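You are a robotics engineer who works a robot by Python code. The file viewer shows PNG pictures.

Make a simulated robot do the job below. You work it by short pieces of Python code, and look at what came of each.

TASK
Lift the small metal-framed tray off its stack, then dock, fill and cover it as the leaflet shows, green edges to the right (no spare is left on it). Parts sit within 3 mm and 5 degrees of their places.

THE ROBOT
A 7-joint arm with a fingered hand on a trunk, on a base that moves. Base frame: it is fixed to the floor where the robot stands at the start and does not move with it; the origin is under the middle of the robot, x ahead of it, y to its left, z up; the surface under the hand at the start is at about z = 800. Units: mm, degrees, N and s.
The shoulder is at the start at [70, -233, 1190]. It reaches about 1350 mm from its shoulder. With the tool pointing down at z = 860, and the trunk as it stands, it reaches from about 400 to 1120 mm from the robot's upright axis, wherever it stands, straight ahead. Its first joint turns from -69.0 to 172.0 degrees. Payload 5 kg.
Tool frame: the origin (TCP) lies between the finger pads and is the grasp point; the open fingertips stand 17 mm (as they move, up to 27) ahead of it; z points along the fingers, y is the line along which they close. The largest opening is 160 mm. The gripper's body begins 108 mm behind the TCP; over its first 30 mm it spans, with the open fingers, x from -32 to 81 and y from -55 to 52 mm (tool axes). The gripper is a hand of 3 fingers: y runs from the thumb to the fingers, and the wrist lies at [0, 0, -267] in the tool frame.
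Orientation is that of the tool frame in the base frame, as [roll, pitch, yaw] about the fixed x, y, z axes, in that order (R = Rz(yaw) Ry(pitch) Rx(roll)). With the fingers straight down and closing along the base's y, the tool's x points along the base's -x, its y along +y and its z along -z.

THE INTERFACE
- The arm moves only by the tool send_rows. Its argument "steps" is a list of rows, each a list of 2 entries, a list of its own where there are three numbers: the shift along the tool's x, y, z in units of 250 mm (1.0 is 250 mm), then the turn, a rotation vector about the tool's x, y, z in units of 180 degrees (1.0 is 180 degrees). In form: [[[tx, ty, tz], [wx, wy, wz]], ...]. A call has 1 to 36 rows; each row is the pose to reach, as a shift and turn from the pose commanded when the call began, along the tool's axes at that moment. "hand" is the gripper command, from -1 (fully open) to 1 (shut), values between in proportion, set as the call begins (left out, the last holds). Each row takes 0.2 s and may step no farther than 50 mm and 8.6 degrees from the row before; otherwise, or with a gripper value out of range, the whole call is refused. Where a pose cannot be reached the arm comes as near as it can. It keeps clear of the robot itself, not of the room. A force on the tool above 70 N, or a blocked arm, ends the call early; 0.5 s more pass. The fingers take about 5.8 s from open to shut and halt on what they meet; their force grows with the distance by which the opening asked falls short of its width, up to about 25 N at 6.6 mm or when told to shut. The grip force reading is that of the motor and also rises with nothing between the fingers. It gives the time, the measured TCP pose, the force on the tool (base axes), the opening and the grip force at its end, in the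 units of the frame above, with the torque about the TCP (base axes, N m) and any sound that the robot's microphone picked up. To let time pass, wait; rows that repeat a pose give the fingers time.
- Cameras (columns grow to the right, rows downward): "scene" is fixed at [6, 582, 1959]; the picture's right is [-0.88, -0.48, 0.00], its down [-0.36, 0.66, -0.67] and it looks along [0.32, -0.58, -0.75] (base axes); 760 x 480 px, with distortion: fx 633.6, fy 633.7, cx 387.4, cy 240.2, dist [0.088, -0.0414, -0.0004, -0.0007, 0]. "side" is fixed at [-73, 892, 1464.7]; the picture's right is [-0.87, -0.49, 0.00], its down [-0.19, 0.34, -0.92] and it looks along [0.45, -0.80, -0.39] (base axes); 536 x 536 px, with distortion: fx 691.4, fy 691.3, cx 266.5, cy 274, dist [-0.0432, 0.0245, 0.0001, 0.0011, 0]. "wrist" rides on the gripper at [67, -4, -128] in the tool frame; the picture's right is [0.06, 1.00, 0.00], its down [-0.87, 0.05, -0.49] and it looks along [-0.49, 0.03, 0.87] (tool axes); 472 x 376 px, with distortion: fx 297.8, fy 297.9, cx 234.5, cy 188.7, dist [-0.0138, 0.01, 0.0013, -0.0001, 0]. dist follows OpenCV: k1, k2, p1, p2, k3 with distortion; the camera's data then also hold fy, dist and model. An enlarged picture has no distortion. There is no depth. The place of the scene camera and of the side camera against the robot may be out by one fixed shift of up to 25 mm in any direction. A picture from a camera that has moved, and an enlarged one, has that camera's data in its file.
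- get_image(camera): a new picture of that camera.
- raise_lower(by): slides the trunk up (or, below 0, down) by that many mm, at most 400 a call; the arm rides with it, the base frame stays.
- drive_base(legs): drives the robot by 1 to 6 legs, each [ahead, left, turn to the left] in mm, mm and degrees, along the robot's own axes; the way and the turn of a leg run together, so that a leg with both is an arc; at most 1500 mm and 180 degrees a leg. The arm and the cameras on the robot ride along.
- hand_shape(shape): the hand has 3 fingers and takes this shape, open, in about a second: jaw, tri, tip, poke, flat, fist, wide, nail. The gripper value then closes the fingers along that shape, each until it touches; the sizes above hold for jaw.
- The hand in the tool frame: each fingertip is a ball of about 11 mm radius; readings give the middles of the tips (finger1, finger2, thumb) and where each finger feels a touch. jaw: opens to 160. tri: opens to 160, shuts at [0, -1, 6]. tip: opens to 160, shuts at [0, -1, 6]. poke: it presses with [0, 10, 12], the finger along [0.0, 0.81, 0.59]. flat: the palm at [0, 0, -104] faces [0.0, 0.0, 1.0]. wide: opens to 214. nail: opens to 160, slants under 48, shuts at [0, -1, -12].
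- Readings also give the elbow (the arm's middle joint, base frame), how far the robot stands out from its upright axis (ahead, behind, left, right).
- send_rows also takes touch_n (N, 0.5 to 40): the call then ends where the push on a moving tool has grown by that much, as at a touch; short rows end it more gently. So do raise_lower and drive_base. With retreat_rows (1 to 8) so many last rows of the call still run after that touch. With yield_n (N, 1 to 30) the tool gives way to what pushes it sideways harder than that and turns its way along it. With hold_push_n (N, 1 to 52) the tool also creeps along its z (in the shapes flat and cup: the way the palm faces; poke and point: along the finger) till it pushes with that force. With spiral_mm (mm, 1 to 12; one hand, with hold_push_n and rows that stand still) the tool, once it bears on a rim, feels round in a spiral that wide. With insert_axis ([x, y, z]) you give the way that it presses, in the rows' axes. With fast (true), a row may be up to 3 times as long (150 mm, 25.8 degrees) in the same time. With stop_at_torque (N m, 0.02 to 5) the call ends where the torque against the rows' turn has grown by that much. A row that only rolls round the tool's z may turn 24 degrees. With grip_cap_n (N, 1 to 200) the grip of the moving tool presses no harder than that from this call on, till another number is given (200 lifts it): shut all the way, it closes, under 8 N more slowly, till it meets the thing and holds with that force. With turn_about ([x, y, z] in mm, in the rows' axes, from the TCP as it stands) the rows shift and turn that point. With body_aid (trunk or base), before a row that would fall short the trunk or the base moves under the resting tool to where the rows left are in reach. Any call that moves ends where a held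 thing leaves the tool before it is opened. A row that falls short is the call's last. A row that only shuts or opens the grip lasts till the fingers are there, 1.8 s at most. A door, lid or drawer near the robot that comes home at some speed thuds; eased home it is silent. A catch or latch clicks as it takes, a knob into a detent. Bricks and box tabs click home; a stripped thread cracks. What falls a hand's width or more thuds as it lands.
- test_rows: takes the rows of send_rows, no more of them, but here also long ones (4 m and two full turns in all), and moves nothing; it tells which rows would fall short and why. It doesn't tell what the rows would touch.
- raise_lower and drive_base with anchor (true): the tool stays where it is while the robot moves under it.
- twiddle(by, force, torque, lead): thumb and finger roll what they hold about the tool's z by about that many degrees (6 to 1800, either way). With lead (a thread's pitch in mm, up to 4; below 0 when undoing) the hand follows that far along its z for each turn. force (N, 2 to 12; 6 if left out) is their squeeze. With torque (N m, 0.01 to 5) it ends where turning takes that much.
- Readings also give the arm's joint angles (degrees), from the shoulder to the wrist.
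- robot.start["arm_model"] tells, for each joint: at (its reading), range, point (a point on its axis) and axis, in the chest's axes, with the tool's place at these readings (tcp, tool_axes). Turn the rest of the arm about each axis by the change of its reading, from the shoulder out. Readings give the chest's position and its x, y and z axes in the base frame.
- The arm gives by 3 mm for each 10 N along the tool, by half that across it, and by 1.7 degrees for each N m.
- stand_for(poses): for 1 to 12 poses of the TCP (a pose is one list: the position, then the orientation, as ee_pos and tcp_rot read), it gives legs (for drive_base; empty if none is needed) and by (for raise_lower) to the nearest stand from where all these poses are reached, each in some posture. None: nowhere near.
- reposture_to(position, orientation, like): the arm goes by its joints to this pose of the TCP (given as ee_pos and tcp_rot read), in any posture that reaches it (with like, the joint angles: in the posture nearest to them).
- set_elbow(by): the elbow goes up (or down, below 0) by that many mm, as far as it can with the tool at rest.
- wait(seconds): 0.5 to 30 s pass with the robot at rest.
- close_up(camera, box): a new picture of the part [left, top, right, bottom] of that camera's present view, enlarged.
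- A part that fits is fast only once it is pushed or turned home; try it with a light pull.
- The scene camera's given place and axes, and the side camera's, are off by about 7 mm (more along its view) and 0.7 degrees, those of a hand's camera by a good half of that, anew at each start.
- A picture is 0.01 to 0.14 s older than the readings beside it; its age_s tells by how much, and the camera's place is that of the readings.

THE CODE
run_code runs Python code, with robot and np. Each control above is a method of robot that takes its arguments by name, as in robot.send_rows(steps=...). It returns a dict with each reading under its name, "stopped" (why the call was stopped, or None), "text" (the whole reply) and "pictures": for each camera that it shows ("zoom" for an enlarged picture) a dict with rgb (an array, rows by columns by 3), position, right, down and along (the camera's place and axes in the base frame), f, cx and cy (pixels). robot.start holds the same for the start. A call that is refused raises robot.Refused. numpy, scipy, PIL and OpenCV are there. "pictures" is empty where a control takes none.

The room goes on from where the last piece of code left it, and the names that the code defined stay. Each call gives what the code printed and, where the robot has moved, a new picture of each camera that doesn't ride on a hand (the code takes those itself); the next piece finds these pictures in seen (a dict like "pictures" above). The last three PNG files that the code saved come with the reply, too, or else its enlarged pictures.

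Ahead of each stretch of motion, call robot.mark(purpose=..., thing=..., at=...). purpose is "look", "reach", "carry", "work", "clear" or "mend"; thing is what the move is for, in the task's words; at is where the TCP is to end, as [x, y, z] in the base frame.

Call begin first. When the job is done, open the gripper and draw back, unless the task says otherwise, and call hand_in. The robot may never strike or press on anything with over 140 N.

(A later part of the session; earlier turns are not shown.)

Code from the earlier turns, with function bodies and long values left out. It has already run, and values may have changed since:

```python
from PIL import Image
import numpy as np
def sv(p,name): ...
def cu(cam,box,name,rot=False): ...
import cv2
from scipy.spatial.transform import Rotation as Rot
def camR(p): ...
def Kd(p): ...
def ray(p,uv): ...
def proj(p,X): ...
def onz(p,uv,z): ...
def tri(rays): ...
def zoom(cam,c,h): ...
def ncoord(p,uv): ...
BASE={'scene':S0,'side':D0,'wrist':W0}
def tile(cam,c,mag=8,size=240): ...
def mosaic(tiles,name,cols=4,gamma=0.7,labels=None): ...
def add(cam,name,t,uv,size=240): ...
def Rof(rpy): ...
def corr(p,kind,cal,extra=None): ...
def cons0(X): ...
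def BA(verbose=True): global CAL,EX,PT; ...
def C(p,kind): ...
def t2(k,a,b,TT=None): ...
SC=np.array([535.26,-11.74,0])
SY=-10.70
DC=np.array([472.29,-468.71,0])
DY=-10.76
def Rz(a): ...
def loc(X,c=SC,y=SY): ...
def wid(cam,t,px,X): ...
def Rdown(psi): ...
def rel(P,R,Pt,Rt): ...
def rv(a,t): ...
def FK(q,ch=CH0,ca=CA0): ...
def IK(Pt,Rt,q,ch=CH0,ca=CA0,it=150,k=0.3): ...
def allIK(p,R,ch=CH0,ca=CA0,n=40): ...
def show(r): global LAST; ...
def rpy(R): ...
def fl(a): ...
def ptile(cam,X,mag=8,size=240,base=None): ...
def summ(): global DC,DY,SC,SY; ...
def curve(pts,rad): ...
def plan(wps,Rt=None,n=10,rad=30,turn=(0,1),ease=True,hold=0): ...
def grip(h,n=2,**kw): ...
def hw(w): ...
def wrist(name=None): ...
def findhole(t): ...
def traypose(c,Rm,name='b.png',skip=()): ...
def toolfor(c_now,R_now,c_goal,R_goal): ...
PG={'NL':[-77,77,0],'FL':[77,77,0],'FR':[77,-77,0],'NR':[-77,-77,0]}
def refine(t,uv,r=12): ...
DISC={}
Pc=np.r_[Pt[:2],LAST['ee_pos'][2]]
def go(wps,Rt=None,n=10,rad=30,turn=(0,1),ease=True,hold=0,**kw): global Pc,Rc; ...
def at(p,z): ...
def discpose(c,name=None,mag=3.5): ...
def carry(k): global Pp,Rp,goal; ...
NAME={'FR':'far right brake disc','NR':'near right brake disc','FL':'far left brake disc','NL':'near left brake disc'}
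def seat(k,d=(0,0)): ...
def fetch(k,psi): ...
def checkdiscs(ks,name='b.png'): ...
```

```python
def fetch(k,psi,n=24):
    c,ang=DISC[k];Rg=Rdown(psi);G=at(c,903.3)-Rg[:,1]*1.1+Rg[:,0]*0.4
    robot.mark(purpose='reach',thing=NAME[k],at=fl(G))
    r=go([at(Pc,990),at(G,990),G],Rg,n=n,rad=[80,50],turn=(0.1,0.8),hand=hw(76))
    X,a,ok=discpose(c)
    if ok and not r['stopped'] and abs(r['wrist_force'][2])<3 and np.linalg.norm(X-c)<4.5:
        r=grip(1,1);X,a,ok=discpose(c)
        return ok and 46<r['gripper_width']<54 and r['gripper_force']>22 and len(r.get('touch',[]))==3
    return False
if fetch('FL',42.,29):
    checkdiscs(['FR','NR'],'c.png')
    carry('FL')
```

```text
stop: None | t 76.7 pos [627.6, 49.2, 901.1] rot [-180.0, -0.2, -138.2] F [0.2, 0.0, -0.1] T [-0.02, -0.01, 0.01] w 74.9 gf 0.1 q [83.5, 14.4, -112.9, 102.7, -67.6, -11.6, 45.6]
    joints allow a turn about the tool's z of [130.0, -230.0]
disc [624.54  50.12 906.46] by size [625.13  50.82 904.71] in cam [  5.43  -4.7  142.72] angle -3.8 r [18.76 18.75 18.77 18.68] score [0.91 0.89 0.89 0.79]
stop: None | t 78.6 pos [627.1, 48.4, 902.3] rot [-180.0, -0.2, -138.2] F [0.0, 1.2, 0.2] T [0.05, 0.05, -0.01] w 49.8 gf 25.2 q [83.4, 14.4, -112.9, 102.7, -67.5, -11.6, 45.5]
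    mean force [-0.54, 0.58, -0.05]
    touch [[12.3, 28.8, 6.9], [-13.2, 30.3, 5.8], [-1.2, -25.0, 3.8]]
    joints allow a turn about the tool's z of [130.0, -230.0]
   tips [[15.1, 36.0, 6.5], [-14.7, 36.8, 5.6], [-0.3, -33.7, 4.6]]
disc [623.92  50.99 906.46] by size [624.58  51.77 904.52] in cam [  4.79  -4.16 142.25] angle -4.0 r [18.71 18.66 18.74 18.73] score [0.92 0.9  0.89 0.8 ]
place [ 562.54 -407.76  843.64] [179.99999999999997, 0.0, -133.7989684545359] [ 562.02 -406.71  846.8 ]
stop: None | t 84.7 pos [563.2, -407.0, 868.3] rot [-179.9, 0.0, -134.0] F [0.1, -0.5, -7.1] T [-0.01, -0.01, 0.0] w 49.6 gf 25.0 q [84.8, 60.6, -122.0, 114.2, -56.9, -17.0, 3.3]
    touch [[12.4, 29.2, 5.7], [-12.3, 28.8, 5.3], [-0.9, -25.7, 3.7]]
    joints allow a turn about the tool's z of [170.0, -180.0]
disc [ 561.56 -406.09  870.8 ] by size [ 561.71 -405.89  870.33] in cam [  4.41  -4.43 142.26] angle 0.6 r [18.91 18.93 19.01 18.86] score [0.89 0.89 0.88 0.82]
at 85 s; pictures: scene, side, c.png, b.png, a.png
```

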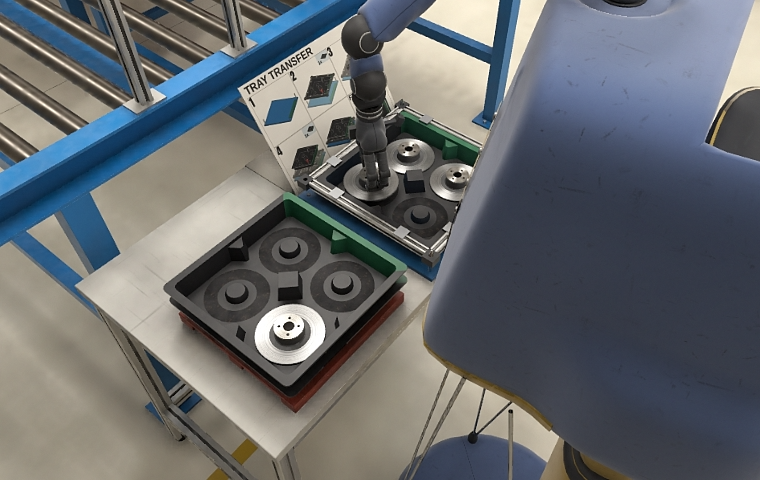

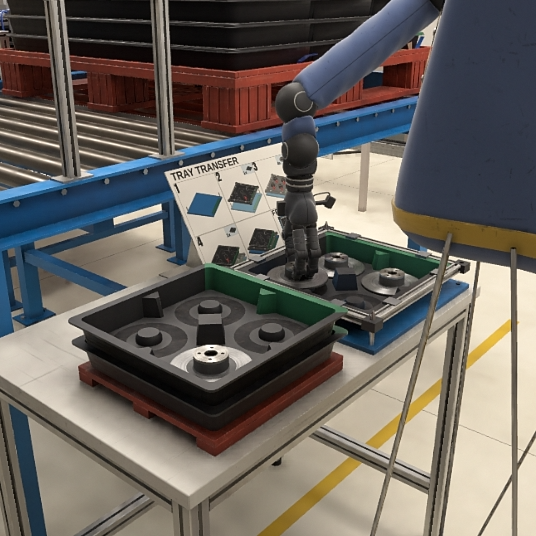

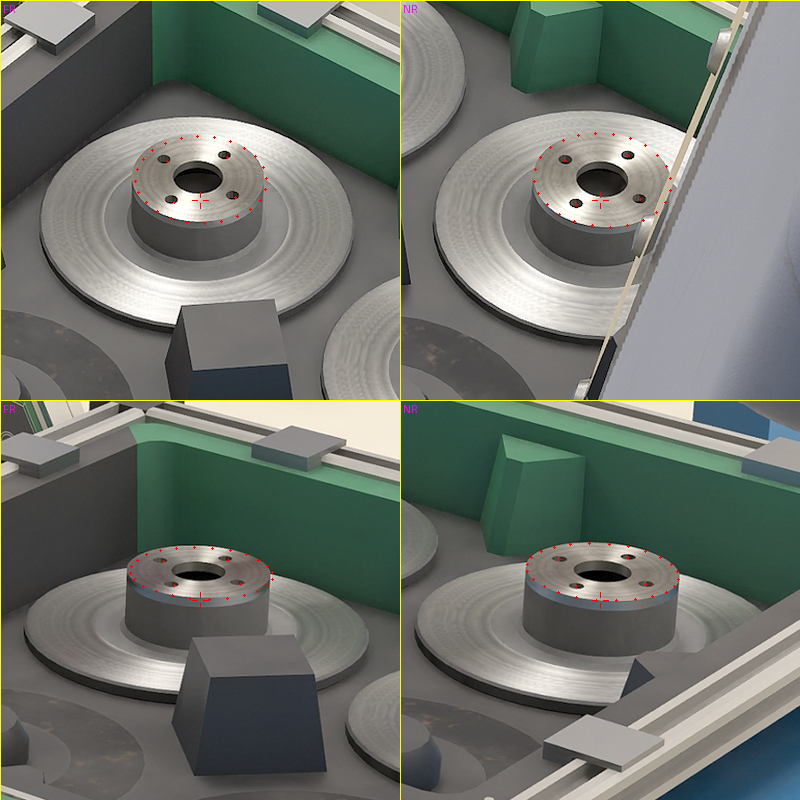

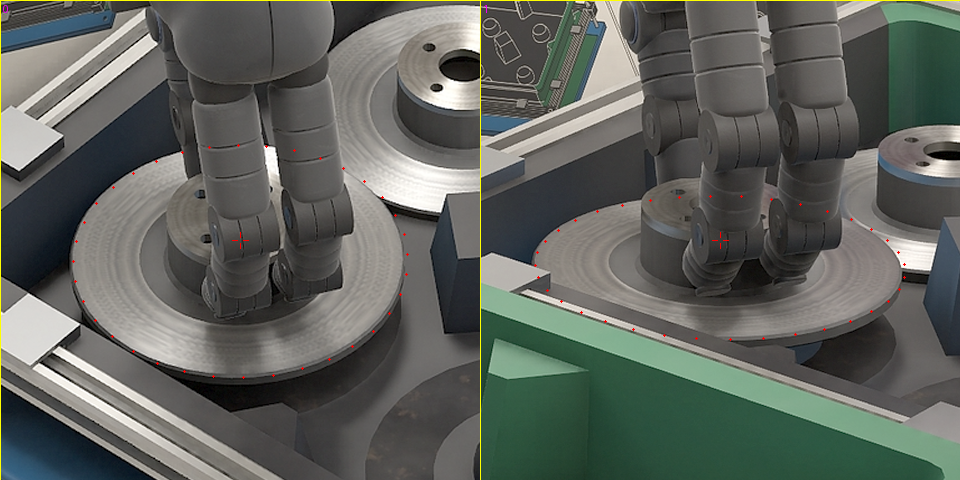

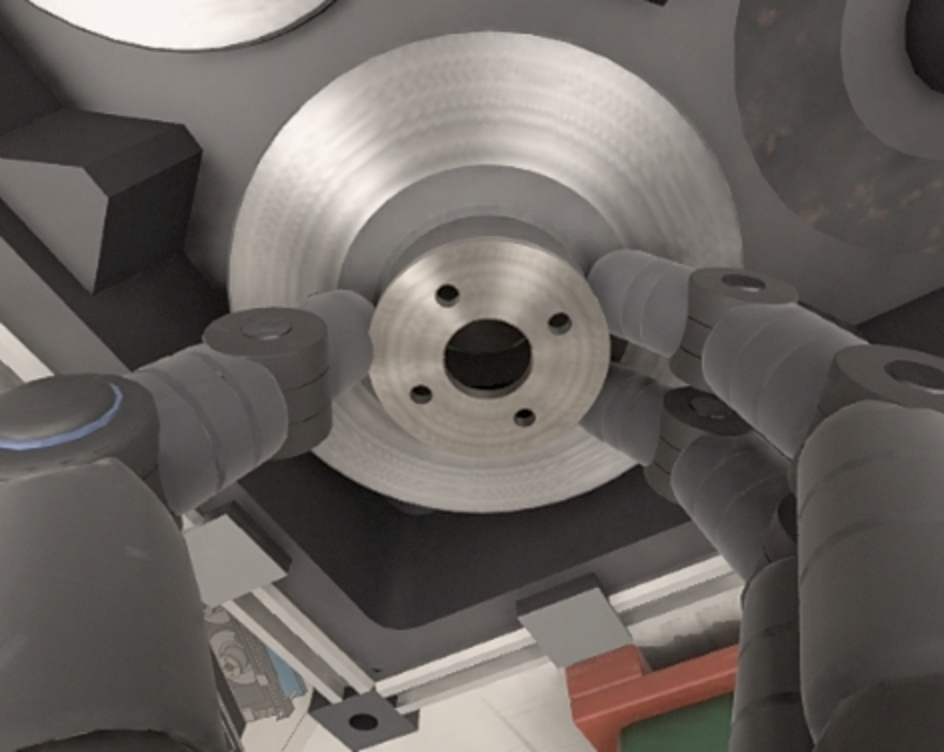

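```python
if seat('FL',(-1.4,-0.7)) and fetch('NL',56.,25):
    checkdiscs(['FR','FL'],'c.png')
    carry('NL')
```

```text
stop: None | t 86.4 pos [561.3, -407.6, 843.8] rot [-179.9, 0.0, -134.0] F [1.9, 1.6, -2.2] T [-0.01, 0.02, -0.05] w 49.5 gf 25.1 q [82.4, 59.9, -122.1, 112.4, -54.7, -17.9, 1.9]
    touch [[12.4, 28.7, 6.5], [-13.4, 29.4, 6.0], [-1.0, -25.9, 4.0]]
    joints allow a turn about the tool's z of [170.0, -170.0]
disc [ 561.4  -405.34  846.8 ] by size [ 561.45 -405.27  846.65] in cam [  4.28  -4.27 142.39] angle 0.5 r [19.01 18.93 19.03 18.94] score [0.89 0.88 0.88 0.81]
stop: None | t 88.0 pos [561.3, -407.7, 843.6] rot [-180.0, 0.0, -134.0] F [-0.6, -0.9, 0.8] T [0.02, 0.04, -0.01] w 67.4 gf 0.0 q [82.3, 59.9, -122.0, 112.2, -54.8, -17.7, 1.8]
    mean force [0.26, -0.32, -0.94]
    joints allow a turn about the tool's z of [170.0, -170.0]
   tips [[15.4, 44.3, 5.5], [-14.7, 43.6, 6.0], [0.0, -45.9, 4.7]]
stop: None | t 94.0 pos [476.4, 78.5, 903.6] rot [179.8, 0.0, -124.2] F [0.2, -0.9, -0.5] T [0.01, -0.02, -0.01] w 75.3 gf 0.1 q [83.5, 8.5, -117.2, 117.0, -67.3, -18.3, 50.6]
    joints allow a turn about the tool's z of [120.0, -230.0]
disc [474.68  78.38 906.49] by size [474.95  78.95 905.28] in cam [  5.51  -5.08 142.7 ] angle 39.9 r [18.83 18.8  18.8  18.83] score [0.91 0.91 0.9  0.83]
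stop: None | t 95.7 pos [476.1, 78.7, 903.1] rot [179.8, 0.0, -124.2] F [-1.7, 0.1, -0.4] T [0.02, 0.06, 0.0] w 49.1 gf 24.6 q [83.5, 8.5, -117.2, 117.0, -67.3, -18.3, 50.5]
    mean force [-0.55, 0.42, -0.23]
    touch [[12.2, 28.2, 5.4], [-13.3, 29.6, 5.5], [-1.3, -25.1, 5.2]]
    joints allow a turn about the tool's z of [120.0, -230.0]
   tips [[14.6, 36.4, 6.2], [-15.5, 36.2, 5.7], [0.3, -34.0, 3.6]]
disc [475.14  78.84 906.49] by size [475.39  79.36 905.39] in cam [  4.95  -4.33 142.42] angle 39.7 r [18.85 18.89 18.82 18.78] score [0.9  0.9  0.9  0.83]
place [ 410.71 -378.8   843.61] [-180.0, 0.0, -163.99929065003533] [ 410.79 -377.64  846.8 ]
stop: None | t 101.6 pos [410.8, -378.9, 865.9] rot [-179.9, -0.3, -164.2] F [-0.5, -1.0, -7.2] T [-0.01, -0.01, -0.01] w 48.7 gf 25.1 q [79.8, 66.3, -124.4, 129.6, -56.4, -29.9, 39.7]
    touch [[12.0, 29.9, 6.0], [-12.4, 29.7, 5.7], [-1.1, -25.9, 4.9]]
    joints allow a turn about the tool's z of [130.0, -210.0]
disc [ 409.62 -375.97  870.8 ] by size [ 410.22 -375.71  869.55] in cam [  4.81  -4.5  142.64] angle 0.4 r [18.73 18.73 18.89 18.89] score [0.91 0.89 0.88 0.83]
at 102 s; pictures: scene, side, c.png, b.png, a.png
```

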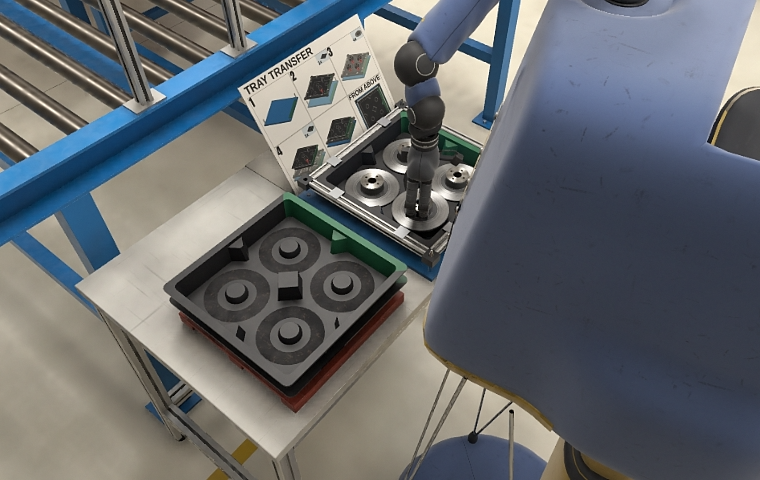

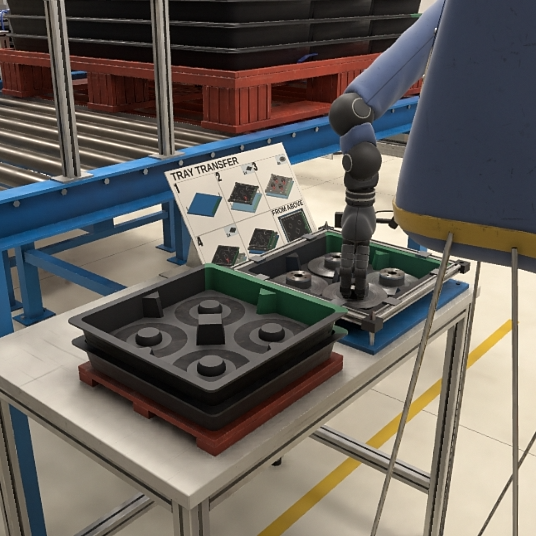

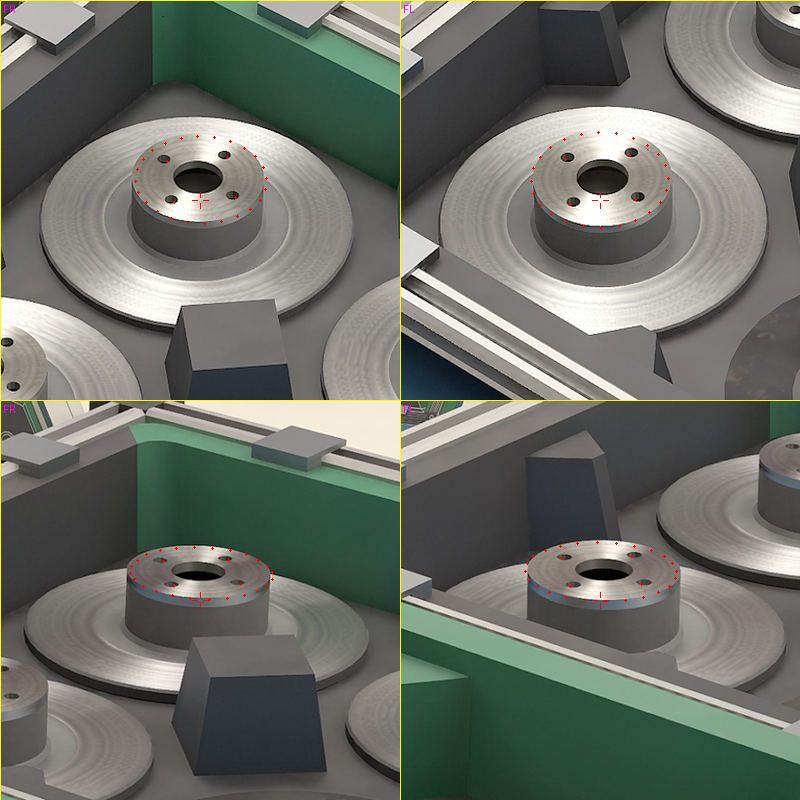

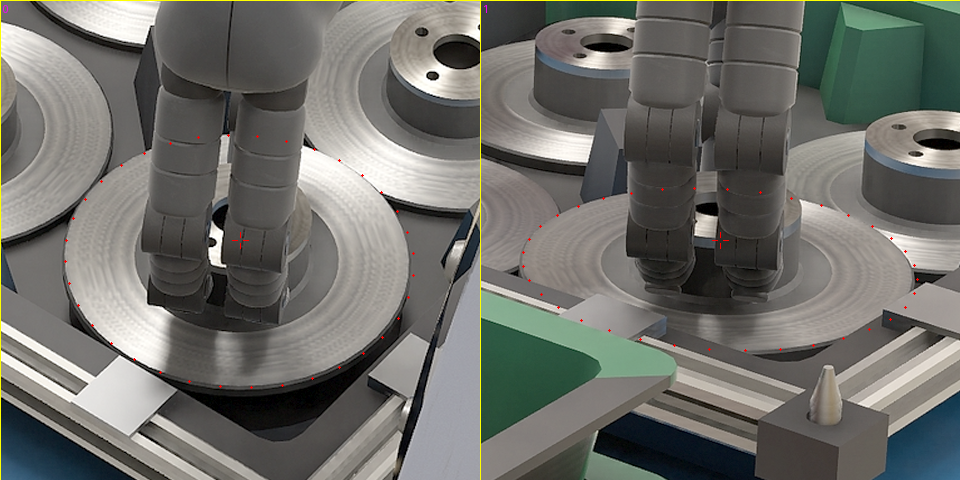

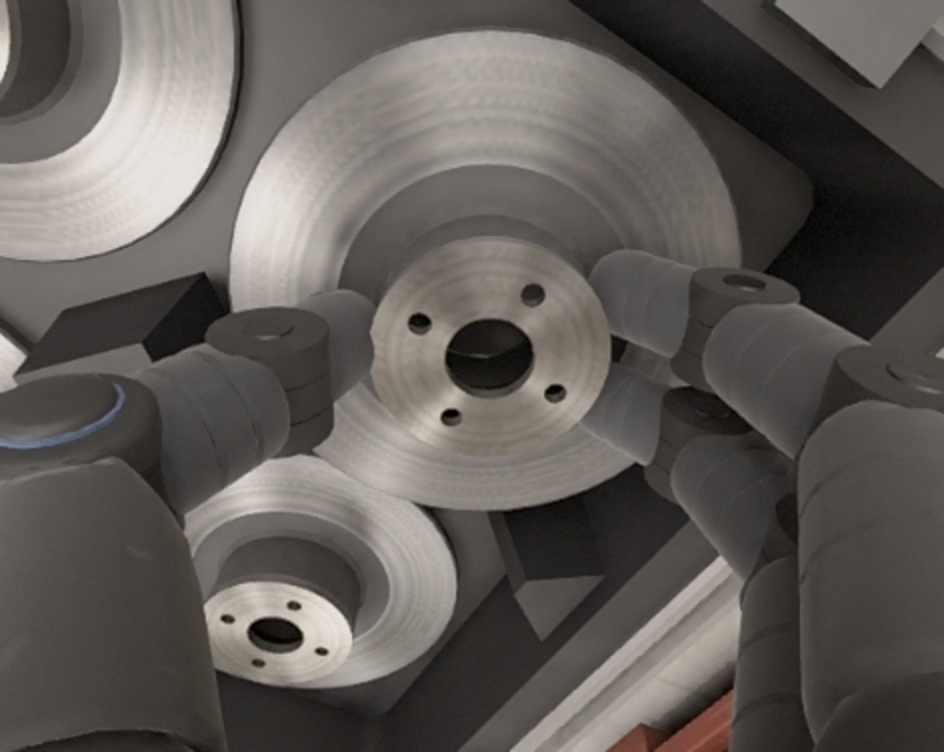

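```python
FE={'b1':[28,0,0],'b2':[0,-28,0],'b3':[-28,0,0],'b4':[0,28,0],'rR1':[-4,-138.2,0],'rR2':[-19.7,-159.2,0],'rF1':[138,4,0],'rF2':[159.2,19.7,0]}
for k,v in PG.items(): FE['p'+k]=[v[0],v[1],-22]
C2=SC+Rz(SY)@[0.8,0.7,0]+[0,0,914.6]
TC={cam:{k:ptile(cam,C2+Rz(SY)@v,8,base=BASE[cam]) for k,v in FE.items()} for cam in ['scene','side']}
mosaic(list(TC['scene'].values()),'a.png',labels=list(FE),gamma=0.5);mosaic(list(TC['side'].values()),'b.png',labels=list(FE),gamma=0.5)
p=robot.close_up(camera='scene',box=[140,180,430,410])['pictures']['zoom'];ZC=p
Image.fromarray((255*(p['rgb']/255.)**0.6).astype(np.uint8)).resize((1520,958),Image.BICUBIC).save('c.png')
```

```text
at 102 s; pictures: a.png, b.png, c.png
```

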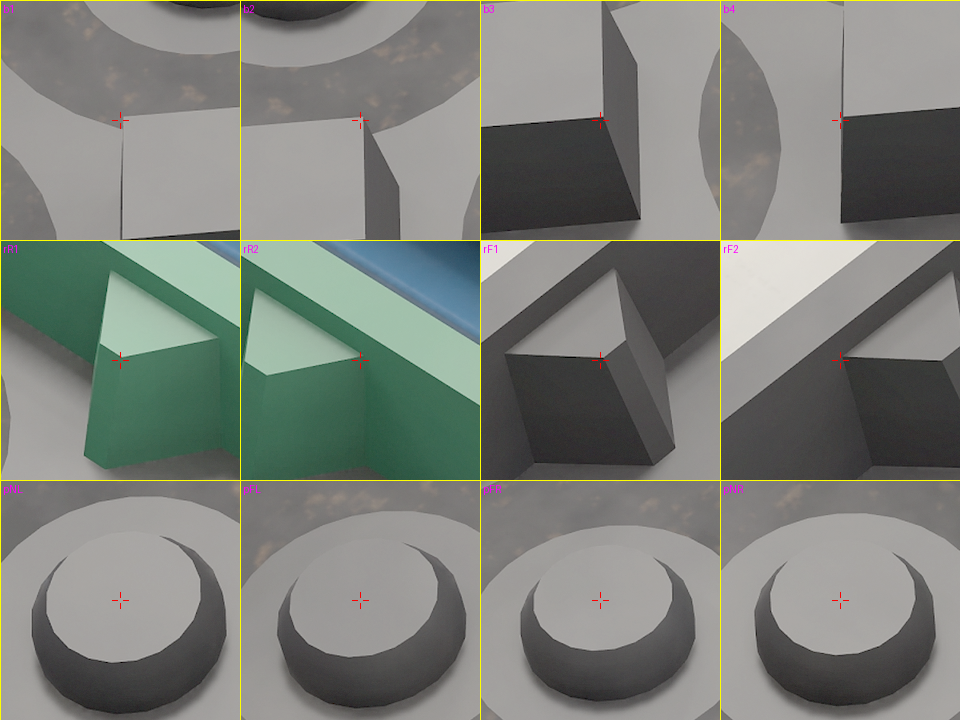

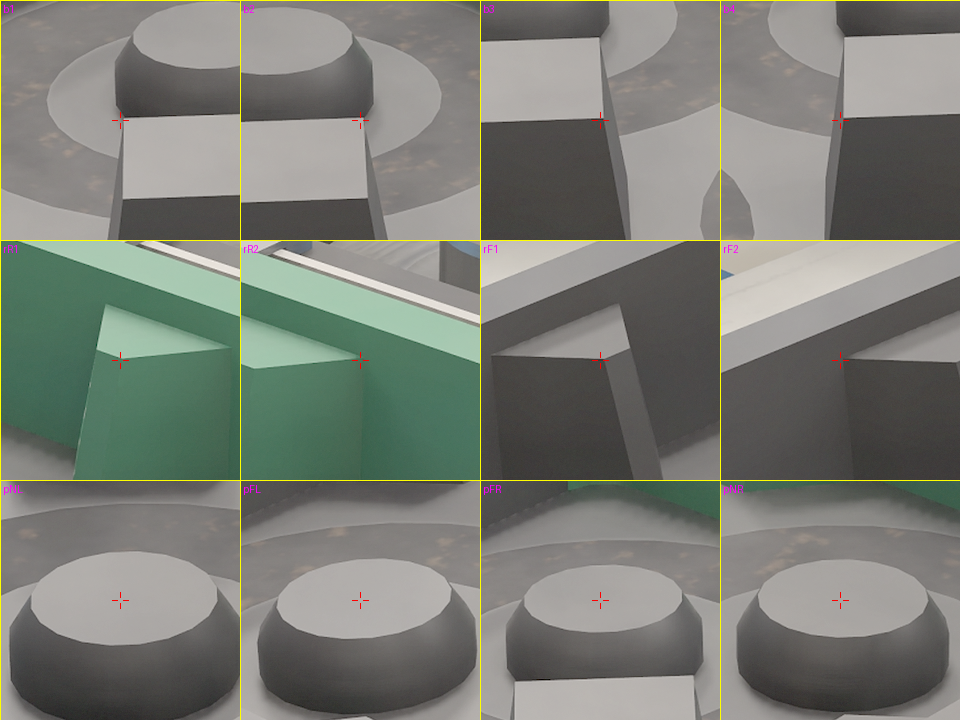

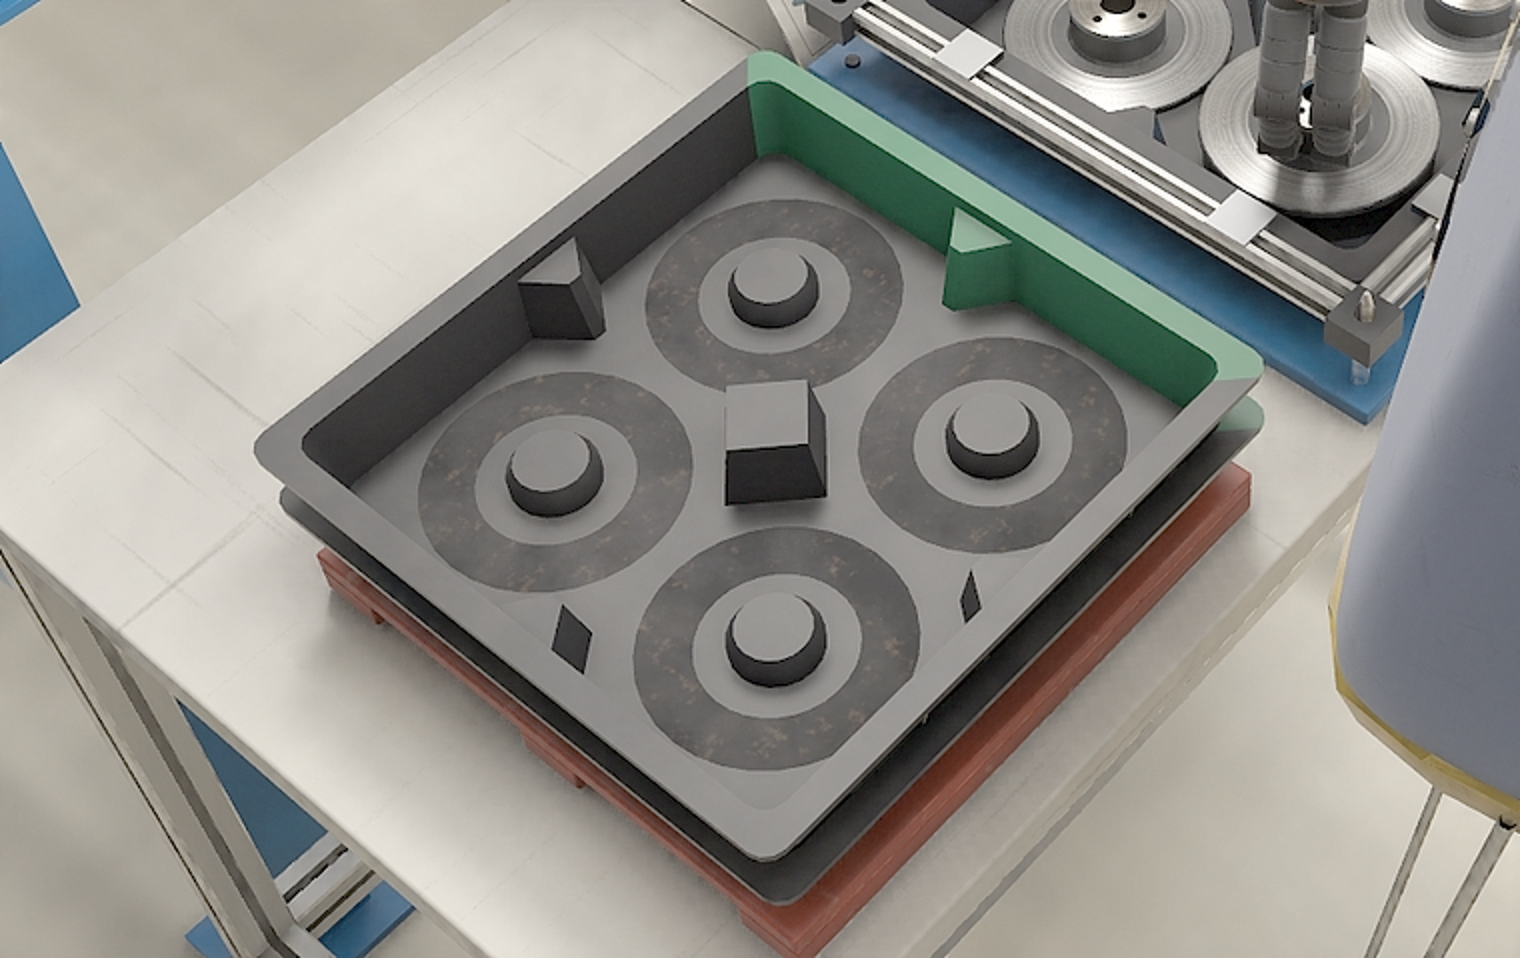

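```python
uS=dict(b1=(123,117),b2=(363,117),b3=(603,117),b4=(843,117),rR1=(122,357),rR2=(362,356),rF1=(603,358),rF2=(843,357),pNL=(123.5,597),pFL=(363.5,598),pFR=(602.5,597.5),pNR=(842.5,597))
uD=dict(b1=(123.5,118),b2=(363,118),b3=(603.5,118),b4=(843.5,118),rR1=(122,358.5),rR2=(362,358),rF1=(604,359),rF2=(844,358),pNL=(124,598),pFL=(364,598.5),pFR=(603,598.5),pNR=(843,598))
XF={k:t2(k,uS[k],uD[k],TC)[0] for k in FE}
A=np.array([FE[k] for k in FE],float);B=np.array([XF[k] for k in FE])
Rk=Rot.align_vectors(B-B.mean(0),A-A.mean(0))[0].as_matrix();C2=B.mean(0)-Rk@A.mean(0);Y2=rpy(Rk)[2]
print(C2,rpy(Rk),np.abs(A@Rk.T+C2-B).max())
FEm={k:(XF[k]-C2)@Rz(Y2) for k in FE}
if seat('NL',(-0.4,-0.8)):
    Rg=Rdown(Y2+45);G=at(C2,903.5)+Rg[:,1]*0.3+Rg[:,0]*0.7
    robot.mark(purpose='reach',thing='emptied plain tray (cover)',at=fl(G))
    r=go([at(Pc,990),at(G,990),G],Rg,n=22,rad=[70,50],turn=(0.15,0.8),hand=hw(68))
    checkdiscs(['NL','FL','FR','NR'],'c.png')
    if not r['stopped'] and abs(r['wrist_force'][2])<3: r=grip(1,1)
    W5=wrist('a.png')
```

```text
[536.36 -11.4  914.6 ] [0.054545635293980696, -0.0002763283187081866, -10.771102421262386] 0.3573870063760296
stop: None | t 103.2 pos [410.3, -378.6, 842.3] rot [179.9, -0.1, -164.2] F [-0.4, -1.4, -0.6] T [0.12, -0.03, 0.0] w 48.7 gf 24.9 q [74.7, 66.2, -121.2, 127.2, -54.9, -30.9, 37.0]
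    touch [[11.9, 29.7, 5.3], [-12.5, 28.9, 6.1], [-1.2, -25.6, 5.0]]
    joints allow a turn about the tool's z of [130.0, -210.0]
disc [ 408.79 -377.1   846.8 ] by size [ 409.31 -376.87  845.71] in cam [  4.75  -4.44 142.19] angle 0.0 r [18.72 18.8  18.92 18.9 ] score [0.9  0.89 0.88 0.83]
stop: None | t 105.2 pos [410.3, -379.0, 842.3] rot [179.8, -0.1, -164.2] F [-0.2, -0.4, 0.2] T [0.04, 0.0, -0.01] w 68.2 gf 0.1 q [74.6, 66.3, -121.1, 127.2, -54.9, -30.7, 36.8]
    mean force [0.02, -0.11, -1.06]
    joints allow a turn about the tool's z of [130.0, -210.0]
   tips [[14.7, 44.2, 5.6], [-14.7, 45.1, 6.4], [-0.7, -45.4, 5.5]]
stop: None | t 110.1 pos [535.5, -12.6, 903.6] rot [-179.9, 0.1, -145.7] F [0.1, -0.8, 0.6] T [0.0, 0.02, 0.01] w 68.0 gf 0.2 q [82.6, 20.6, -115.0, 116.6, -68.0, -18.6, 59.7]
    joints allow a turn about the tool's z of [110.0, -240.0]
stop: None | t 111.9 pos [535.7, -12.8, 903.2] rot [-179.9, 0.1, -145.7] F [0.6, -0.6, 0.0] T [0.04, -0.03, 0.01] w 40.7 gf 25.0 q [82.6, 20.6, -115.1, 116.6, -68.0, -18.6, 59.7]
    mean force [-0.09, -0.03, 0.25]
    touch [[15.0, 24.6, 7.2], [-15.8, 24.8, 7.2], [0.0, -19.6, 4.2]]
    joints allow a turn about the tool's z of [110.0, -240.0]
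   tips [[15.2, 32.3, 5.4], [-15.5, 33.0, 6.3], [0.1, -29.0, 3.7]]
at 112 s; pictures: scene, side, c.png, a.png
```

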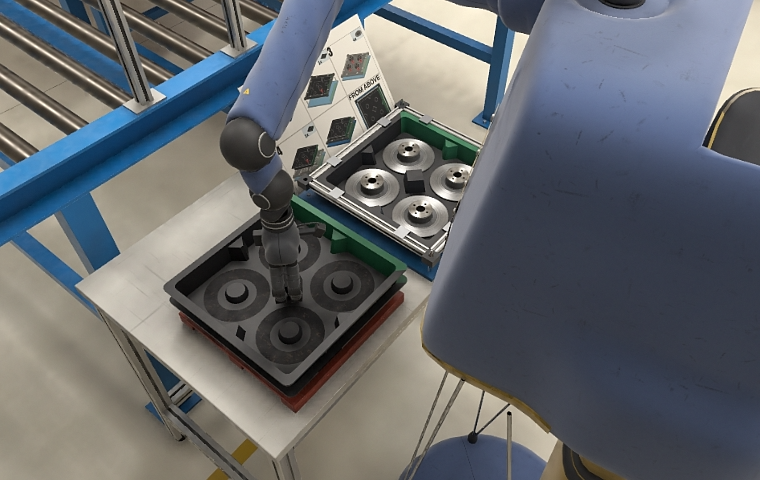

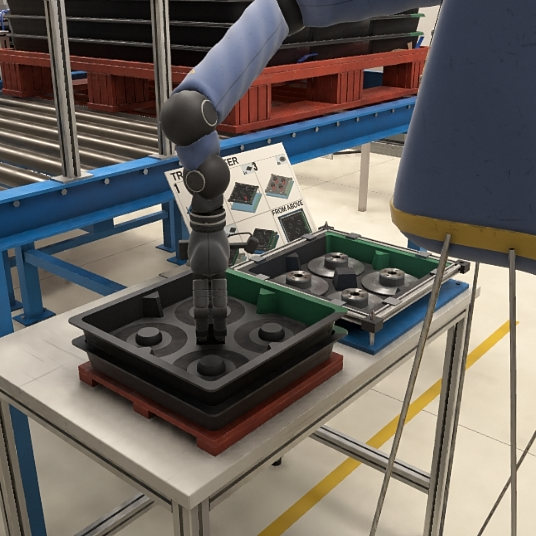

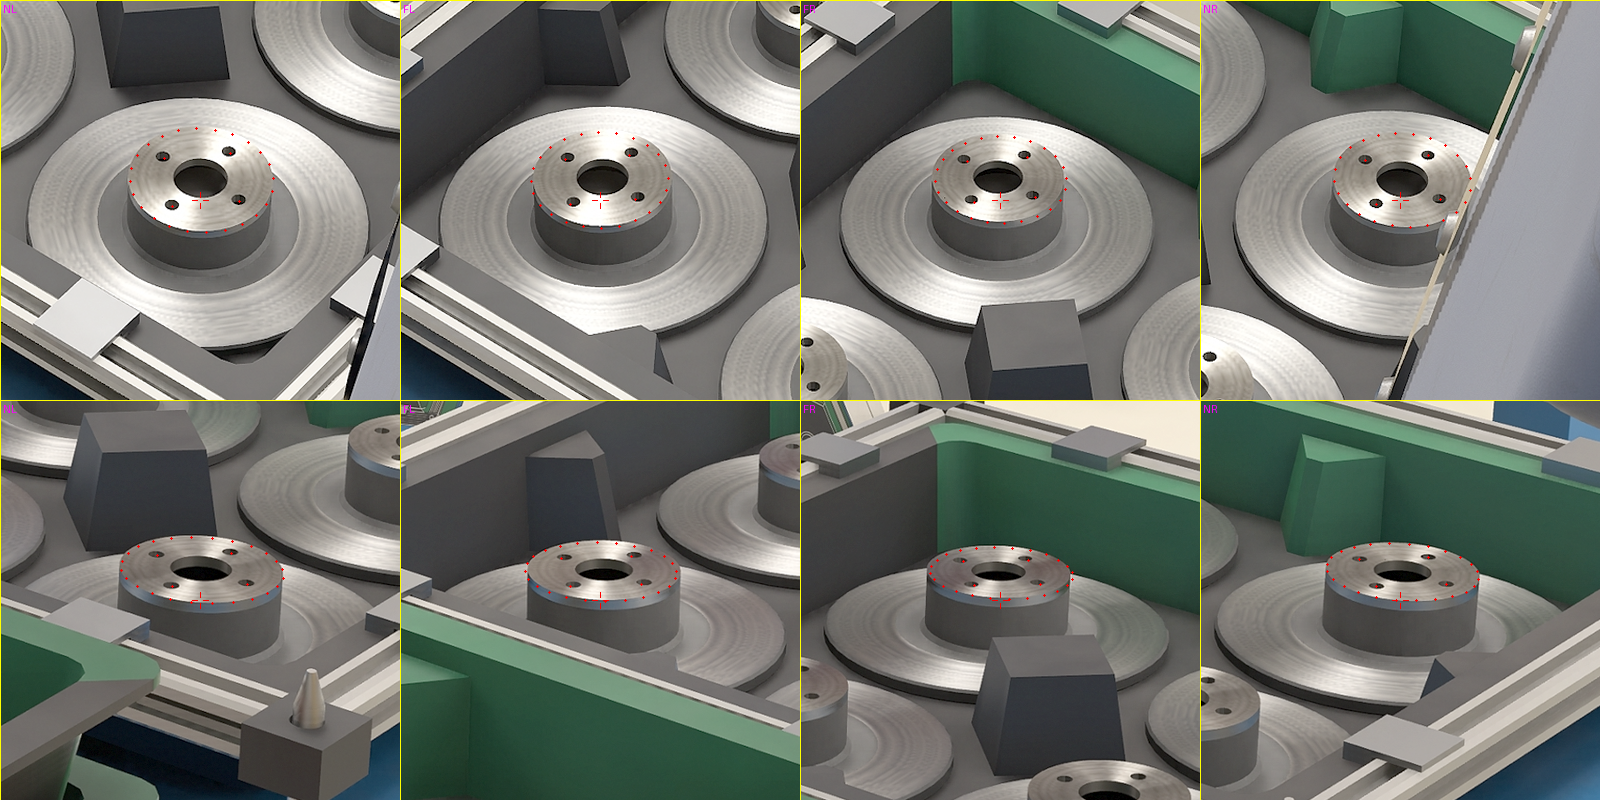

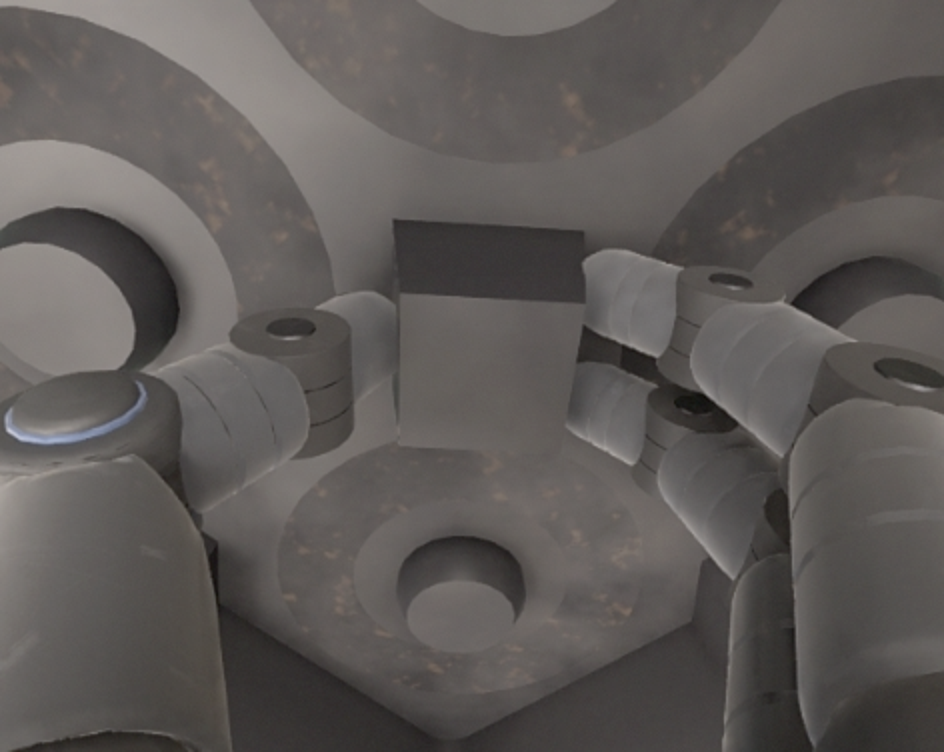

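```python
goal=at(DC,897.0)
Pp,Rp=toolfor(C2,Rz(Y2),goal,Rz(DY))
robot.mark(purpose='carry',thing='emptied plain tray (cover)',at=fl(Pp))
r=go([at(Pc,950)],n=8)
if not r['stopped'] and -10<r['wrist_force'][2]<-2 and np.linalg.norm(r['torque'])<0.2:
    r=go([at(Pp,953),Pp+[0,0,28]],Rp,n=23,rad=35,hold=1)
    Ch=goal+[0,0,28]
    TC2={cam:{k:ptile(cam,Ch+Rz(DY)@v,8,base=BASE[cam]) for k,v in FEm.items()} for cam in ['scene','side']}
    mosaic(list(TC2['scene'].values()),'b.png',labels=list(FE),gamma=0.5);mosaic(list(TC2['side'].values()),'c.png',labels=list(FE),gamma=0.5)
W6=wrist('a.png')
```

```text
stop: None | t 113.8 pos [534.4, -12.0, 949.4] rot [-179.9, 0.1, -145.7] F [-0.2, 0.4, -6.5] T [-0.01, 0.01, -0.01] w 40.5 gf 24.2 q [86.2, 20.7, -113.3, 119.9, -70.2, -15.5, 63.0]
    touch [[15.1, 24.2, 6.7], [-15.4, 25.5, 6.8], [-0.8, -19.7, 6.2]]
    joints allow a turn about the tool's z of [110.0, -240.0]
stop: None | t 118.9 pos [470.6, -468.3, 913.4] rot [-179.9, 0.1, -145.7] F [0.6, -0.3, -5.4] T [0.01, 0.01, -0.02] w 40.3 gf 25.1 q [87.8, 74.3, -123.1, 123.9, -60.1, -19.6, 10.2]
    touch [[14.7, 25.3, 7.2], [-14.8, 25.2, 7.0], [0.0, -19.9, 5.9]]
    joints allow a turn about the tool's z of [160.0, -180.0]
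at 119 s; pictures: scene, side, b.png, c.png, a.png
```

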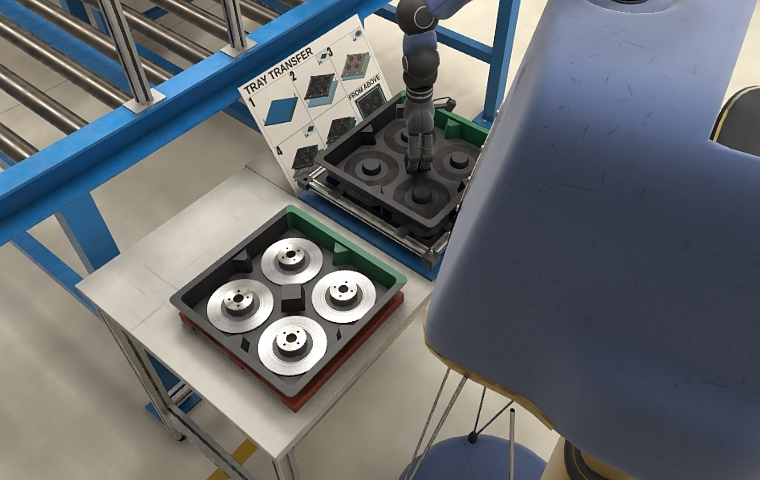

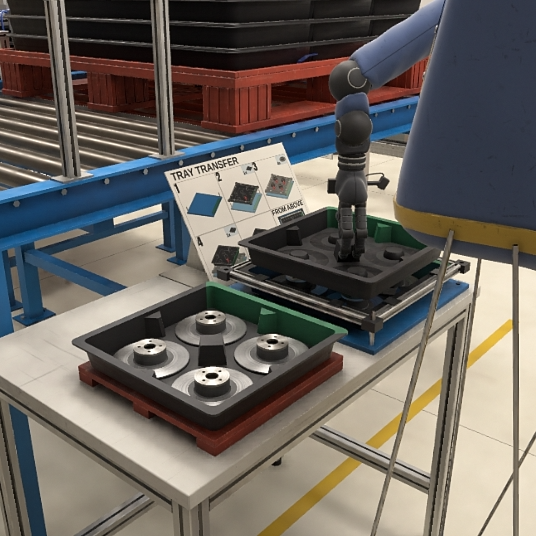

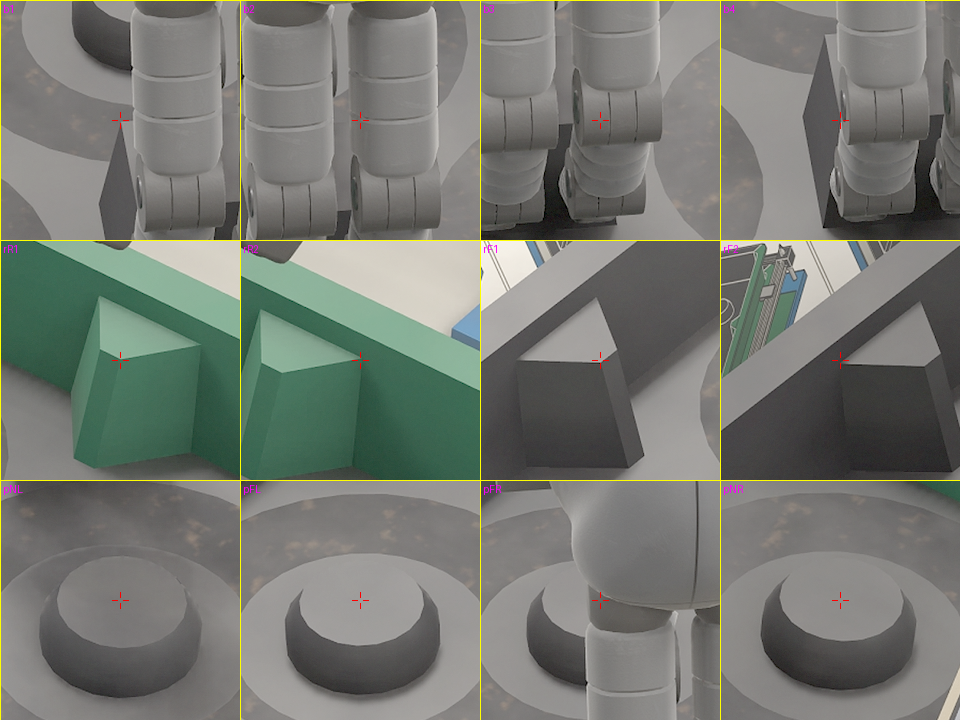

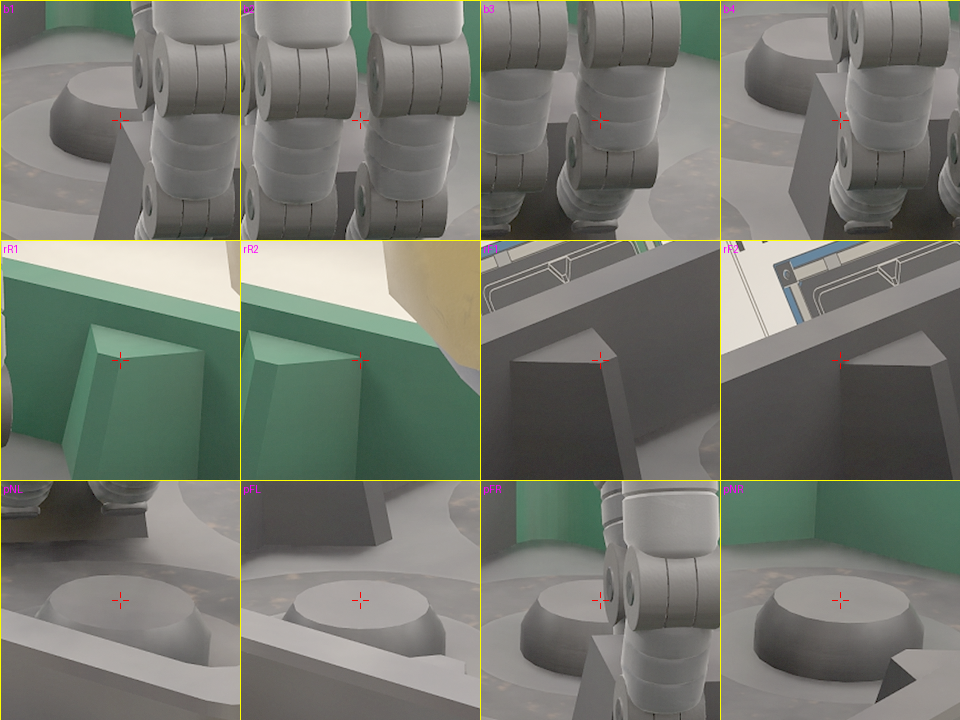

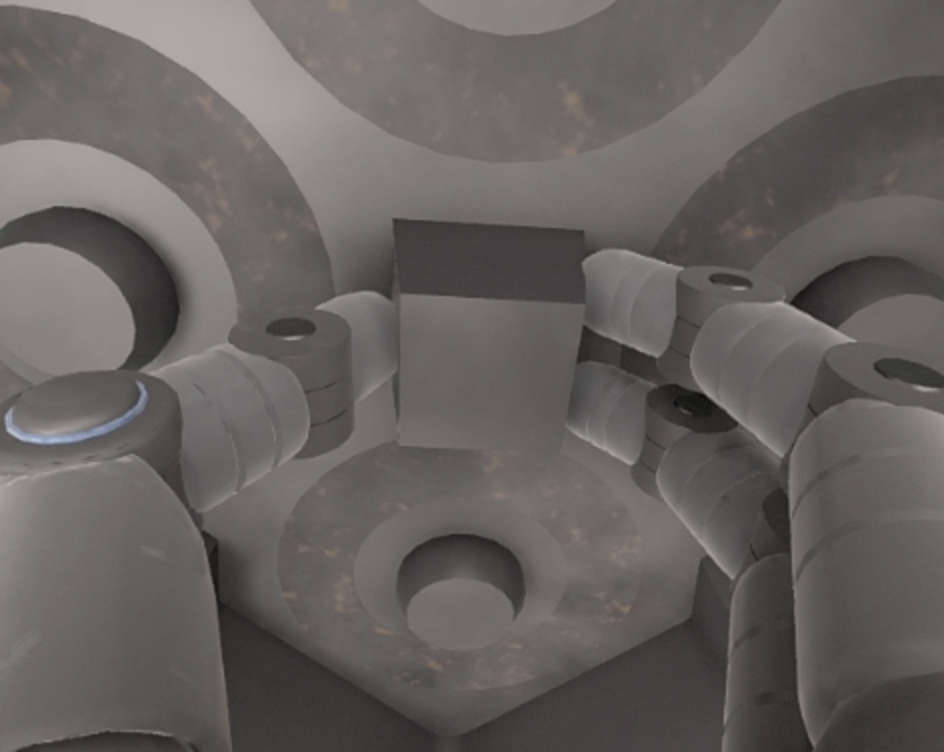

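```python
r=go([Pp+[0.3,0,-1.8]],n=8,touch_n=14)
if (not r['stopped']) and -4.5<r['wrist_force'][2]<8 and abs(r['ee_pos'][2]-Pp[2])<2.5:
    up=at(Pp,1060)+[25,0,0]
    robot.mark(purpose='clear',thing='emptied plain tray (cover)',at=fl(up))
    grip(hw(58),1)
    r=go([at(Pc,960),up],n=14,rad=40,hand=-1)
TC3={cam:{k:ptile(cam,goal+Rz(DY)@v,8,base=BASE[cam]) for k,v in FEm.items()} for cam in ['scene','side']}
mosaic(list(TC3['scene'].values()),'b.png',labels=list(FE),gamma=0.5);mosaic(list(TC3['side'].values()),'c.png',labels=list(FE),gamma=0.5)
p=robot.close_up(camera='side',box=[205,150,485,380])['pictures']['zoom']
Image.fromarray((255*(p['rgb']/255.)**0.6).astype(np.uint8)).resize((1072,1072),Image.BICUBIC).save('a.png')
```

```text
stop: None | t 120.7 pos [471.9, -467.8, 884.0] rot [-179.9, 0.1, -145.7] F [0.6, 0.0, -3.1] T [0.0, 0.01, 0.02] w 40.5 gf 24.8 q [83.9, 73.4, -121.6, 122.0, -58.0, -20.7, 8.9]
    touch [[14.4, 25.2, 7.6], [-14.6, 24.6, 7.4], [-0.2, -20.1, 4.6]]
    joints allow a turn about the tool's z of [160.0, -180.0]
stop: None | t 121.9 pos [469.5, -468.3, 883.5] rot [-179.9, 0.1, -145.7] F [-0.3, 0.0, 0.0] T [0.01, -0.01, -0.01] w 59.2 gf 0.0 q [83.7, 73.4, -121.6, 121.9, -57.7, -20.8, 8.7]
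    mean force [0.28, 0.18, 0.71]
    joints allow a turn about the tool's z of [160.0, -180.0]
   tips [[15.2, 39.7, 5.8], [-15.7, 39.8, 6.5], [0.4, -40.6, 5.3]]
stop: None | t 125.0 pos [496.9, -467.5, 1059.2] rot [-179.9, 0.2, -145.7] F [-1.3, -0.2, 0.4] T [0.01, 0.01, -0.02] w 159.4 gf 0.0 q [97.0, 78.0, -111.1, 129.9, -78.1, -8.3, 16.6]
    joints allow a turn about the tool's z of [150.0, -180.0]
at 125 s; pictures: scene, side, b.png, c.png, a.png
```

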